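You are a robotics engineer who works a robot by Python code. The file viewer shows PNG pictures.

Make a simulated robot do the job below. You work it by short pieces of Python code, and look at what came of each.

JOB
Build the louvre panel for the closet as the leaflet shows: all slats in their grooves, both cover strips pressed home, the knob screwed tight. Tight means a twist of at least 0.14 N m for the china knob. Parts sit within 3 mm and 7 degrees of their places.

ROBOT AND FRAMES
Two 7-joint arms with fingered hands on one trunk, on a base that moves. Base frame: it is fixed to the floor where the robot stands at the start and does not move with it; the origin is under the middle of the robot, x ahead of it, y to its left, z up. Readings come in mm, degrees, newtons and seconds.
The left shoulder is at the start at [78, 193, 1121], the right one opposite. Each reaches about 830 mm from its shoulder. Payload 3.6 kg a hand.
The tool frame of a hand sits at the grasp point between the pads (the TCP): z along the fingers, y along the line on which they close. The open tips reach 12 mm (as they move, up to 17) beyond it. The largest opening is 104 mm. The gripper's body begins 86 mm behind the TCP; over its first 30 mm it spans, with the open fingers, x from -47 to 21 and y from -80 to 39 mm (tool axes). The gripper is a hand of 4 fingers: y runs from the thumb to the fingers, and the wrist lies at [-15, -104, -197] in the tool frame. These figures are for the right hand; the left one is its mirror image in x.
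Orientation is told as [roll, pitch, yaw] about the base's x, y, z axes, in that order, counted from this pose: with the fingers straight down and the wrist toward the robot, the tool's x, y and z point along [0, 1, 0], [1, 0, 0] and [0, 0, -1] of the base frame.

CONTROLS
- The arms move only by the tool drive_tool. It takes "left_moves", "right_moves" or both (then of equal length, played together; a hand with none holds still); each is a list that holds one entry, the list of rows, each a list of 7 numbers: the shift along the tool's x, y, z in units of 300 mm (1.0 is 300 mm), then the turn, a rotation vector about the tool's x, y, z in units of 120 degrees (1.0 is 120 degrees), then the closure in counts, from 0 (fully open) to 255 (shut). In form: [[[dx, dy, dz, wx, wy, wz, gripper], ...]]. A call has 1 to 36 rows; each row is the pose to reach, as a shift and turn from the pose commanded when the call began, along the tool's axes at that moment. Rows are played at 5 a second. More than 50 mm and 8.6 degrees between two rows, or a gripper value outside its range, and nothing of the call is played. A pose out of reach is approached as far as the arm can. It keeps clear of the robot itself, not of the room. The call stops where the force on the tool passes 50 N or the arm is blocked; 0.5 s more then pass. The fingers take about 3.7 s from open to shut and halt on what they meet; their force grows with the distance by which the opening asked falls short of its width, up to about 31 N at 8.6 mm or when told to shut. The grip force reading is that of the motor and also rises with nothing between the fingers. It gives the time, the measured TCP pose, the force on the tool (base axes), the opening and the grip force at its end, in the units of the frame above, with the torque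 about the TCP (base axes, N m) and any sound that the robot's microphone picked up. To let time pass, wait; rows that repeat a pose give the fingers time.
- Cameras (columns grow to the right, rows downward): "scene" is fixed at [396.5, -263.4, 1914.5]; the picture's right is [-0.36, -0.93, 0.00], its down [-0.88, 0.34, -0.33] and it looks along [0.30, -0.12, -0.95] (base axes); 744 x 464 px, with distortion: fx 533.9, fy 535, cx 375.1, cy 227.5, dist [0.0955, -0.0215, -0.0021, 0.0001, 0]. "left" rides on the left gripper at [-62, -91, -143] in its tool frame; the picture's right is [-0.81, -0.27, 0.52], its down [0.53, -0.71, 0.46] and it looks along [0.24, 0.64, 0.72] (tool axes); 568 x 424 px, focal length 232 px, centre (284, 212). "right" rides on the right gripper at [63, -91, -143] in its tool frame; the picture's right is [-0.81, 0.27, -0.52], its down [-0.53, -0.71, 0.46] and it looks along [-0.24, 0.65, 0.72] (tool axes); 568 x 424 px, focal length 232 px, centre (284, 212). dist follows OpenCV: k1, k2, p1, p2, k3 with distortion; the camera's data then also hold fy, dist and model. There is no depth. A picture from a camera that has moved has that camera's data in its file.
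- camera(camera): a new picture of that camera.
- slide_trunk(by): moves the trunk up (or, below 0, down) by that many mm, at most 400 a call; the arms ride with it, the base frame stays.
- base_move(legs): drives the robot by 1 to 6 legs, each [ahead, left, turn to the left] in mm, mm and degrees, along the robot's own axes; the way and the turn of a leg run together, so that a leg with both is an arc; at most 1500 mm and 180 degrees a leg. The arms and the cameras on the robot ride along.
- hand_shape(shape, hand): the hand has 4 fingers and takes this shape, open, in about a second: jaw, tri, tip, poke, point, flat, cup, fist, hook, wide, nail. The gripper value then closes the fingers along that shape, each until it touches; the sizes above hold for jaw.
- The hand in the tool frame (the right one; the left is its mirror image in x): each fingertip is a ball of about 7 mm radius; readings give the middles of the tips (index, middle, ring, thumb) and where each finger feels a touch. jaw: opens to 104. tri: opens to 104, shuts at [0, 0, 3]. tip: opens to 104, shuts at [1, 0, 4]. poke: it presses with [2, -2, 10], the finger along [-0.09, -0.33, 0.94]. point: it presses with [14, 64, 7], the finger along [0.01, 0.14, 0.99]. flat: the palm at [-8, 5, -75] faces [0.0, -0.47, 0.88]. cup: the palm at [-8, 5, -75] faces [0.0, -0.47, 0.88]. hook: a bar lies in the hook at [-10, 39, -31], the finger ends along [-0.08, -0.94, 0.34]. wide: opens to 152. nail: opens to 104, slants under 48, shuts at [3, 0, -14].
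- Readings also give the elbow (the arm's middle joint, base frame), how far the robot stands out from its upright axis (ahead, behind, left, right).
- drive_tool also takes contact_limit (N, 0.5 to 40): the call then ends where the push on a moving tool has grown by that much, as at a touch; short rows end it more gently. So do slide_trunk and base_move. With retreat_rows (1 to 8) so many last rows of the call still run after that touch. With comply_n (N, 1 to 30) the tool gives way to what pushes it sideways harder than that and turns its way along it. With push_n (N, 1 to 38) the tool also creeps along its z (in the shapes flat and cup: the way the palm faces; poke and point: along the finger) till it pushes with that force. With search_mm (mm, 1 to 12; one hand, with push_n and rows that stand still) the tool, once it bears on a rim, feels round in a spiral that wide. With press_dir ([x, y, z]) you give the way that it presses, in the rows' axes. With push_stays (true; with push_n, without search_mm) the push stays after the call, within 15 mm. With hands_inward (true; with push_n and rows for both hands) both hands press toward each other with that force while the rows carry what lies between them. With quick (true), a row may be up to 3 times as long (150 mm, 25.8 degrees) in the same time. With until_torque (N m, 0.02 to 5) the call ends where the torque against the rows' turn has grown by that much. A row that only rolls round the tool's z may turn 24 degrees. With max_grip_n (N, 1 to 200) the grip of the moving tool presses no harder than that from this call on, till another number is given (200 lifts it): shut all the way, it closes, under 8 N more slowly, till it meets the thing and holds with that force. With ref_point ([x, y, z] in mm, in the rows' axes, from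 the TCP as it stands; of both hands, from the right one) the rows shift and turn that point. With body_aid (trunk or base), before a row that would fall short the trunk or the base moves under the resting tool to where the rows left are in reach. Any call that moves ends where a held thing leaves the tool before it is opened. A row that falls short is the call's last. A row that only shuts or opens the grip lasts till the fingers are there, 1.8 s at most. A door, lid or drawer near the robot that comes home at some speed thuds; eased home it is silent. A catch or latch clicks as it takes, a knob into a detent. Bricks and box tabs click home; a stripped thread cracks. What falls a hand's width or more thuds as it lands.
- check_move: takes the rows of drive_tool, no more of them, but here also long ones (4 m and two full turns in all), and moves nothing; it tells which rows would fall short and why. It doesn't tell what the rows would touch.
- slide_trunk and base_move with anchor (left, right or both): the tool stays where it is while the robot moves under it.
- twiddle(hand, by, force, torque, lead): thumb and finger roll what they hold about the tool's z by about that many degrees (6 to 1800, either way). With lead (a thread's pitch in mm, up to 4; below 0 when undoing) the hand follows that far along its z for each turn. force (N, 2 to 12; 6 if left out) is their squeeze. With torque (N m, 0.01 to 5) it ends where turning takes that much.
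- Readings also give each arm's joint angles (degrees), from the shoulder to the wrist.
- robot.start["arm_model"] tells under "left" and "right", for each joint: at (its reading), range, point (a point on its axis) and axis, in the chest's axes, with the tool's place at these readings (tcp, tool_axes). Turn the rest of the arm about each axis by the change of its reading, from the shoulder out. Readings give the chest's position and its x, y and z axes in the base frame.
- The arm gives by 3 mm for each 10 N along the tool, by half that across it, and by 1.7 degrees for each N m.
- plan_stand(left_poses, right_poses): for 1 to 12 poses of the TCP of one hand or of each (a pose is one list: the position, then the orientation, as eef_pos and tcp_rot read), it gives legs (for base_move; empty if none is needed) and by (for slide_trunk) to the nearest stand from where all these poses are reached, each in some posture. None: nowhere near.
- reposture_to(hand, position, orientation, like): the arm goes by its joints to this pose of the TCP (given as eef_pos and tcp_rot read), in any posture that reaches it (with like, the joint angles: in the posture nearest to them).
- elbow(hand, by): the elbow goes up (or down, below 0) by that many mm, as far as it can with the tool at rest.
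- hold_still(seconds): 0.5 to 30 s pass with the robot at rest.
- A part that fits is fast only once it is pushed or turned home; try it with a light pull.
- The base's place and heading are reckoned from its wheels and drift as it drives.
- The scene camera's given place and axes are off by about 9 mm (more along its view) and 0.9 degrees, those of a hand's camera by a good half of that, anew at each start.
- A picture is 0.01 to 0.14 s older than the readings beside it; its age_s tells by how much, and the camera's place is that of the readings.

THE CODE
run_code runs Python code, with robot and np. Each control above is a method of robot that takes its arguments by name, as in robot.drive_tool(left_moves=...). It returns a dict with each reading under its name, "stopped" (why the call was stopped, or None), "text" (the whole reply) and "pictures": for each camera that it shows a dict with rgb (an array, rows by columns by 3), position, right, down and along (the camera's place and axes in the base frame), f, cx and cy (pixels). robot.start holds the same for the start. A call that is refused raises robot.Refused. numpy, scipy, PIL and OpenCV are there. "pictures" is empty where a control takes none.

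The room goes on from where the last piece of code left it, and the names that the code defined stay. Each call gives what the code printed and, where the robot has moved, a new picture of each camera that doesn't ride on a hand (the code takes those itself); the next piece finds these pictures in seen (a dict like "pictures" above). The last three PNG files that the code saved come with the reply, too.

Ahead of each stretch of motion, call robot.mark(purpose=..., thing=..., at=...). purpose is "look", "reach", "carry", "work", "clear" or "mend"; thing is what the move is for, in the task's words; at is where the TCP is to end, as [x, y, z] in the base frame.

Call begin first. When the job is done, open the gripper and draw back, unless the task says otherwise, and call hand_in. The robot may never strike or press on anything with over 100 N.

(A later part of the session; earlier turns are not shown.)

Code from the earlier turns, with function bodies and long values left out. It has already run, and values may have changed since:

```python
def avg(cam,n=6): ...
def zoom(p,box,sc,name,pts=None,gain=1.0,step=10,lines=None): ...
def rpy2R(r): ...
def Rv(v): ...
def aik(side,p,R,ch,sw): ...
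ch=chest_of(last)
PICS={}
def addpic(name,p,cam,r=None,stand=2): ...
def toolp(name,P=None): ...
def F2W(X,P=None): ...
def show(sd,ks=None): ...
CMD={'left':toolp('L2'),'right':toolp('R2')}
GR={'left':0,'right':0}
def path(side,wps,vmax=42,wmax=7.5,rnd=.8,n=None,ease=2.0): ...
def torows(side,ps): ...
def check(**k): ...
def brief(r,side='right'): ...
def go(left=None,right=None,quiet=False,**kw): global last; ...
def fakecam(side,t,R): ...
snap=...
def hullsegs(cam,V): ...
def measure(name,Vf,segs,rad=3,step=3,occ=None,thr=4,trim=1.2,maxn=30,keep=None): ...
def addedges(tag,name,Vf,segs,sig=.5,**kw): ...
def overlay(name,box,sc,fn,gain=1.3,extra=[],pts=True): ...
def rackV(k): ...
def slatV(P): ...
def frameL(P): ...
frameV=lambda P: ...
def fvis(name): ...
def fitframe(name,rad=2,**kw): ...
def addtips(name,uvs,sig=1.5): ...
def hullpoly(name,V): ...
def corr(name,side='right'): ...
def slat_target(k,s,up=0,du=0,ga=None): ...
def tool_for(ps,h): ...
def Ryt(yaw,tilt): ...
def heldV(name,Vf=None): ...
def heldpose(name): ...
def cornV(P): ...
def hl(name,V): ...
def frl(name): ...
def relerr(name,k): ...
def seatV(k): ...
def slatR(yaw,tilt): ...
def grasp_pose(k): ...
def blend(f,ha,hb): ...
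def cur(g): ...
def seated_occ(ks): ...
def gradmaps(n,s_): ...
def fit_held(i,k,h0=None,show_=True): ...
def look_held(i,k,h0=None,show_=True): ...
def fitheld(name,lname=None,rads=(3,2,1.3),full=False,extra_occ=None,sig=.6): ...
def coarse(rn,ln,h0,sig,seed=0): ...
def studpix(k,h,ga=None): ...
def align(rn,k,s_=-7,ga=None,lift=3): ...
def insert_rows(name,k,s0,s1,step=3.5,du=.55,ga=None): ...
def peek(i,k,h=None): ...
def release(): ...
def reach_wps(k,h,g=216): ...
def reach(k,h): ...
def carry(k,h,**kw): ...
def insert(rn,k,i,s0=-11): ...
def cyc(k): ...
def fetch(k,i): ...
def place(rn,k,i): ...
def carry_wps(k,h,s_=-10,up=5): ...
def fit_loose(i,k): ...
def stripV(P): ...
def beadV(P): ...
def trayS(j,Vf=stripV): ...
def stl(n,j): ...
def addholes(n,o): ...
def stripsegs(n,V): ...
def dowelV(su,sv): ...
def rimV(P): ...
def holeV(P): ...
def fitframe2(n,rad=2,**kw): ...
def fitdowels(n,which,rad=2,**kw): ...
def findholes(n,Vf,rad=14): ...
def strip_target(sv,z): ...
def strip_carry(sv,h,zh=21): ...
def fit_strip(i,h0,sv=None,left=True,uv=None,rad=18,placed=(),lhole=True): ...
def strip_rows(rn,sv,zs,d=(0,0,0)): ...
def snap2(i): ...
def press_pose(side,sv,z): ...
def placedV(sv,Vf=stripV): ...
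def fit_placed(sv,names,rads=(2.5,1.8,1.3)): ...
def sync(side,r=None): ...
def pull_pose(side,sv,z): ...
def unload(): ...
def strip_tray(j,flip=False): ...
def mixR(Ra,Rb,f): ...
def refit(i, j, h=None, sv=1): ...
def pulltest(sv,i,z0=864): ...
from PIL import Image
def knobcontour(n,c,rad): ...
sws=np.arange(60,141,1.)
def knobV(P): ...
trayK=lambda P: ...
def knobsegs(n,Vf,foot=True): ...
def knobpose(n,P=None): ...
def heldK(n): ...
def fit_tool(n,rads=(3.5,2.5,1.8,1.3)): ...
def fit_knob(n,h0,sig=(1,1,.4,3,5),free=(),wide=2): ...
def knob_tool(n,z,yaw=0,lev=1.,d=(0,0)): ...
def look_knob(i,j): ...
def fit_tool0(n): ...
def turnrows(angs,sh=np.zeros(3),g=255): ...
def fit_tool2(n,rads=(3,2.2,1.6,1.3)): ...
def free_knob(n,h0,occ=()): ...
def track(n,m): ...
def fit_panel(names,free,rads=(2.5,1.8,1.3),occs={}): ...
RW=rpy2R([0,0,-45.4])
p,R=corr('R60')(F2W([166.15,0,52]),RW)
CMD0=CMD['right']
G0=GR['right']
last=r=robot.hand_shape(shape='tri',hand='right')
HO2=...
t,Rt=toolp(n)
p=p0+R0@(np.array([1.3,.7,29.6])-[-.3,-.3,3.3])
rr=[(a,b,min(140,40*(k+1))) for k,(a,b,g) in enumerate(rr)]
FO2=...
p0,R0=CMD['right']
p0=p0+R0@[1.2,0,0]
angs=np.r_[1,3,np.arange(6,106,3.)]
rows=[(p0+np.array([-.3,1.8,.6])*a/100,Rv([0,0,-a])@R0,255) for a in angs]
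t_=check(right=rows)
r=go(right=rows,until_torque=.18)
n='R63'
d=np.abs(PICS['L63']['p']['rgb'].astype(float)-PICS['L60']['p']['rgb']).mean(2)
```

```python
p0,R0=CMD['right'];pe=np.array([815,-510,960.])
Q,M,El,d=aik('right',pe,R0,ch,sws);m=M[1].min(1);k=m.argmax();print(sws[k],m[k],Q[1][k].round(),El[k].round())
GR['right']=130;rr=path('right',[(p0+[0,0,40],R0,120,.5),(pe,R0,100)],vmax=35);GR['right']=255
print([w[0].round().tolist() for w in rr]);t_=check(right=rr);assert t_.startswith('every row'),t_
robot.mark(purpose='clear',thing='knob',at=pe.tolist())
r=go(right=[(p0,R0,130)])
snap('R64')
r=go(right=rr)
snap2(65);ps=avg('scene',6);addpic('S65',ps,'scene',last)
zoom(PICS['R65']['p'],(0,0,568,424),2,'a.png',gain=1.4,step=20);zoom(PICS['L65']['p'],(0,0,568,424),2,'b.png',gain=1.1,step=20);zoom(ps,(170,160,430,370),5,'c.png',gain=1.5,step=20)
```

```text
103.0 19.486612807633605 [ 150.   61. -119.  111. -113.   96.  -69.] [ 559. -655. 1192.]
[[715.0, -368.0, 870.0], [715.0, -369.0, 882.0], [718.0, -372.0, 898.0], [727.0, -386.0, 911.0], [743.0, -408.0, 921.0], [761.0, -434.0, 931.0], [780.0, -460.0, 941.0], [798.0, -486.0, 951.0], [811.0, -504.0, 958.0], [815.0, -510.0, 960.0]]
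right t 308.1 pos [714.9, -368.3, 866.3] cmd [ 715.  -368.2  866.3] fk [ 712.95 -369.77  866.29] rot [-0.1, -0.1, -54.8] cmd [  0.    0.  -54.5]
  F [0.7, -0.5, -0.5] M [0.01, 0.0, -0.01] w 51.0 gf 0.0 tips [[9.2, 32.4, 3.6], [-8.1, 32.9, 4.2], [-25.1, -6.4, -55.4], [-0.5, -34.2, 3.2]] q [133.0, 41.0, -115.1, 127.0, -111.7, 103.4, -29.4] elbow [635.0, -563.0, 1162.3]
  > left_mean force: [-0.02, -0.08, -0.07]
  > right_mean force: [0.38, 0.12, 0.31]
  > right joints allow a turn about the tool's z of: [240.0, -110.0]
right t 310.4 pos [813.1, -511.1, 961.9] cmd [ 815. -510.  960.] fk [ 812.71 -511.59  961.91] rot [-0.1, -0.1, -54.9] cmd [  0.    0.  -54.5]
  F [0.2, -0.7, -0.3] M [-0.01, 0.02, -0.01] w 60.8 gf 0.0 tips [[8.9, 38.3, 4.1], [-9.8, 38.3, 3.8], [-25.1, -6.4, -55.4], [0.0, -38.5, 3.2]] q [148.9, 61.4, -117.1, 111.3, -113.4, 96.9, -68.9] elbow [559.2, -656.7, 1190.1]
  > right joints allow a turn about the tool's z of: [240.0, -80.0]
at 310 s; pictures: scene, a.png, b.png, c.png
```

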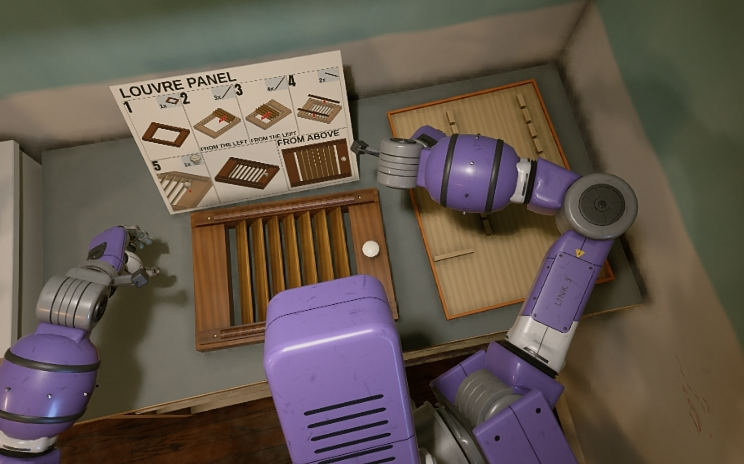

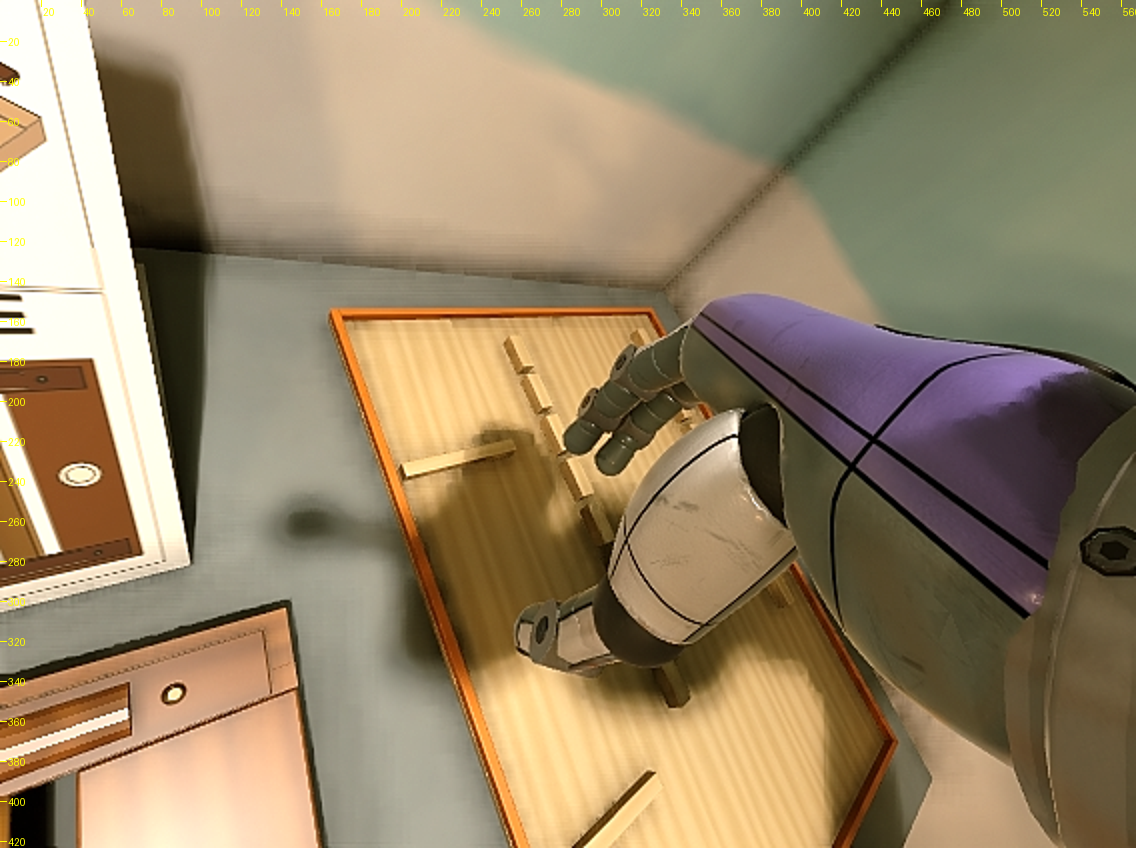

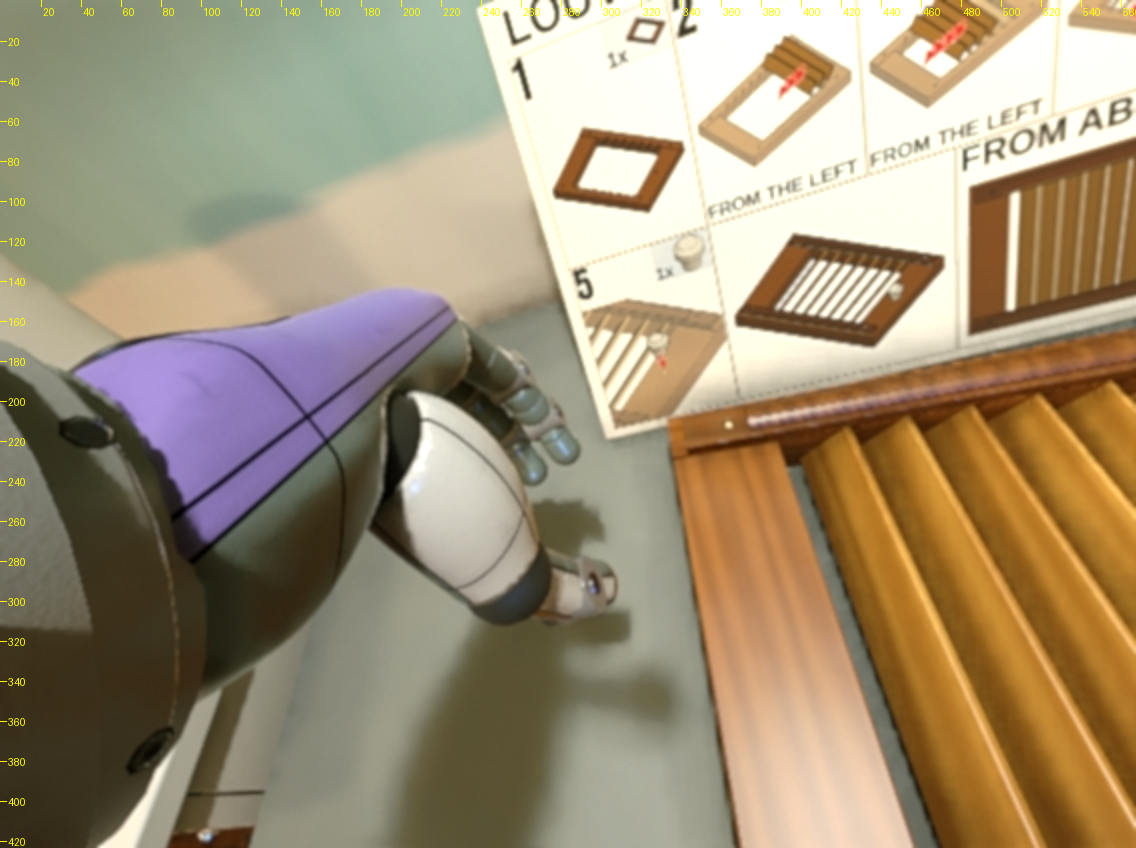

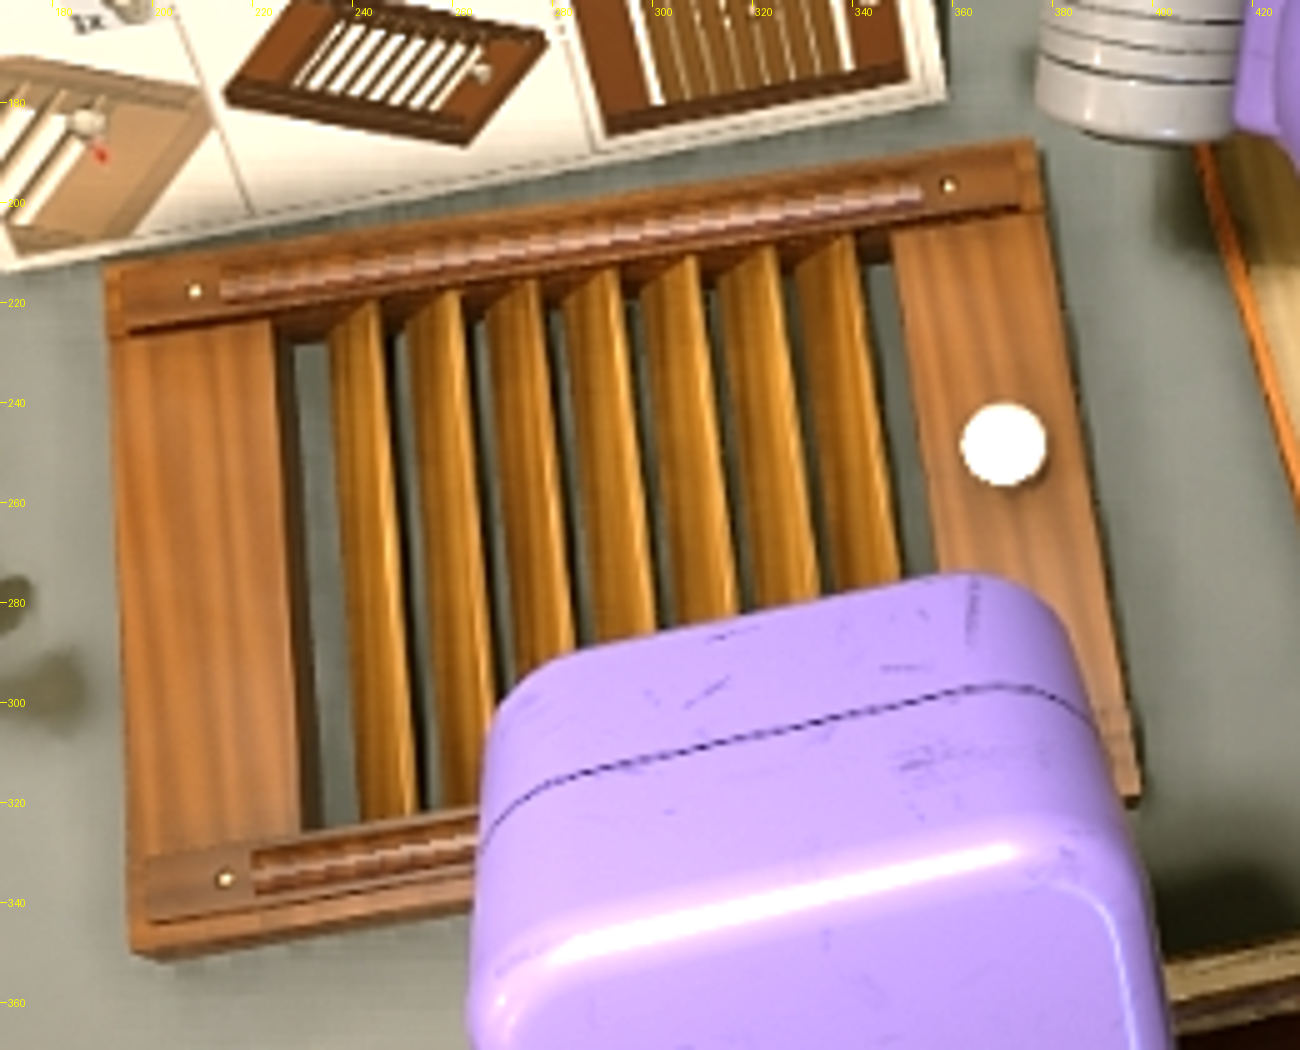

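```python
n='R64';fit_panel([n],['e_'+n],rads=(3,2.2,1.6,1.3),occs={n:[HO2]});c64=free_knob(n,np.array([-1,-2,3,0,0.]),FO2)
overlay(n,(235,210,335,310),9,'a.png',gain=1.8)
a=np.clip(PICS['S0']['p']['rgb']*1.3,0,255).astype(np.uint8);b=np.clip(PICS['S65']['p']['rgb']*1.3,0,255).astype(np.uint8)
Image.fromarray(np.r_[a,b]).save('b.png')
```

```text
e_R64 [-0.3   0.29 -0.84  0.01 -0.04 -0.02] +- [0.25 0.18 0.25 0.06 0.05 0.05]
k_R64 [-1.94  0.34  3.83 -0.02  0.73] +- [0.25 0.29 0.6  0.39 0.44]
rim top [-0.3   0.36 26.72] tilt 0.69 | on axis: foot above rail 0.66 side [-0.08  0.41]
at 310 s; pictures: a.png, b.png
```

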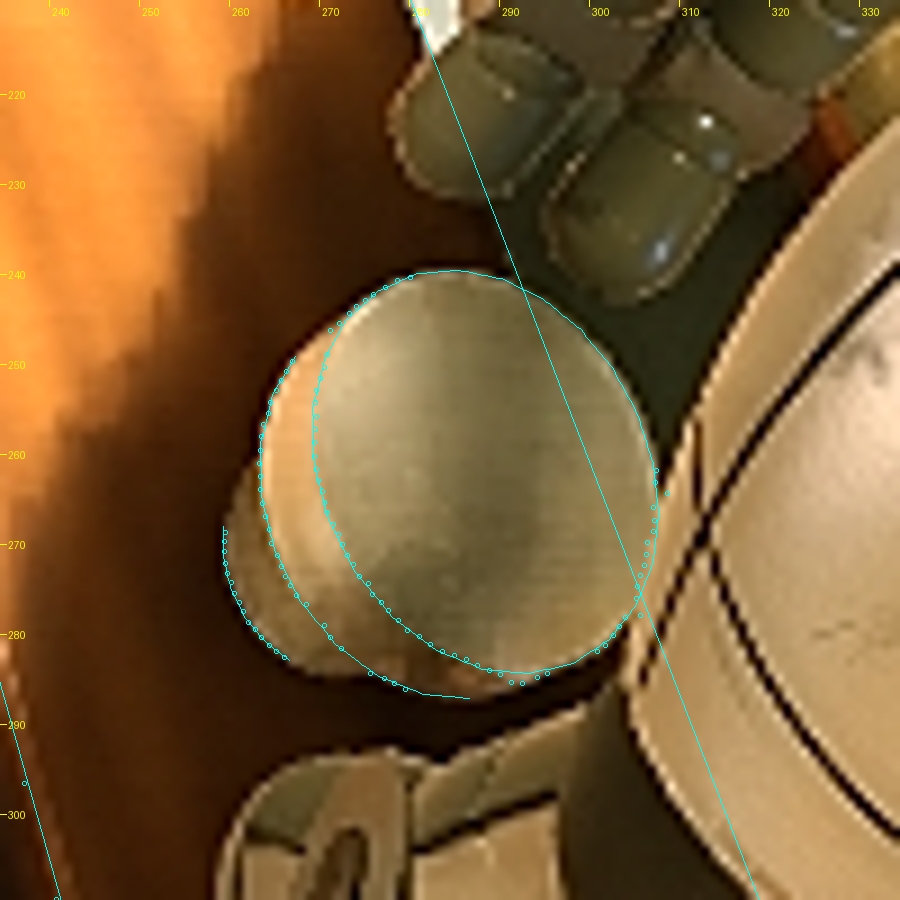

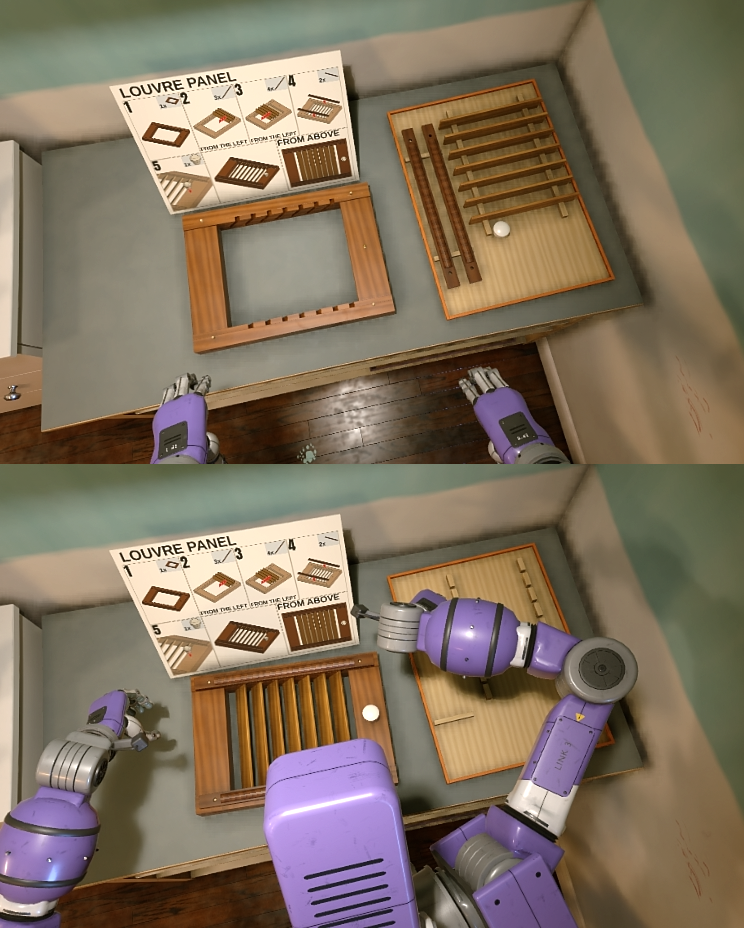

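Request:
hand_in()

```text
Handed in.
```

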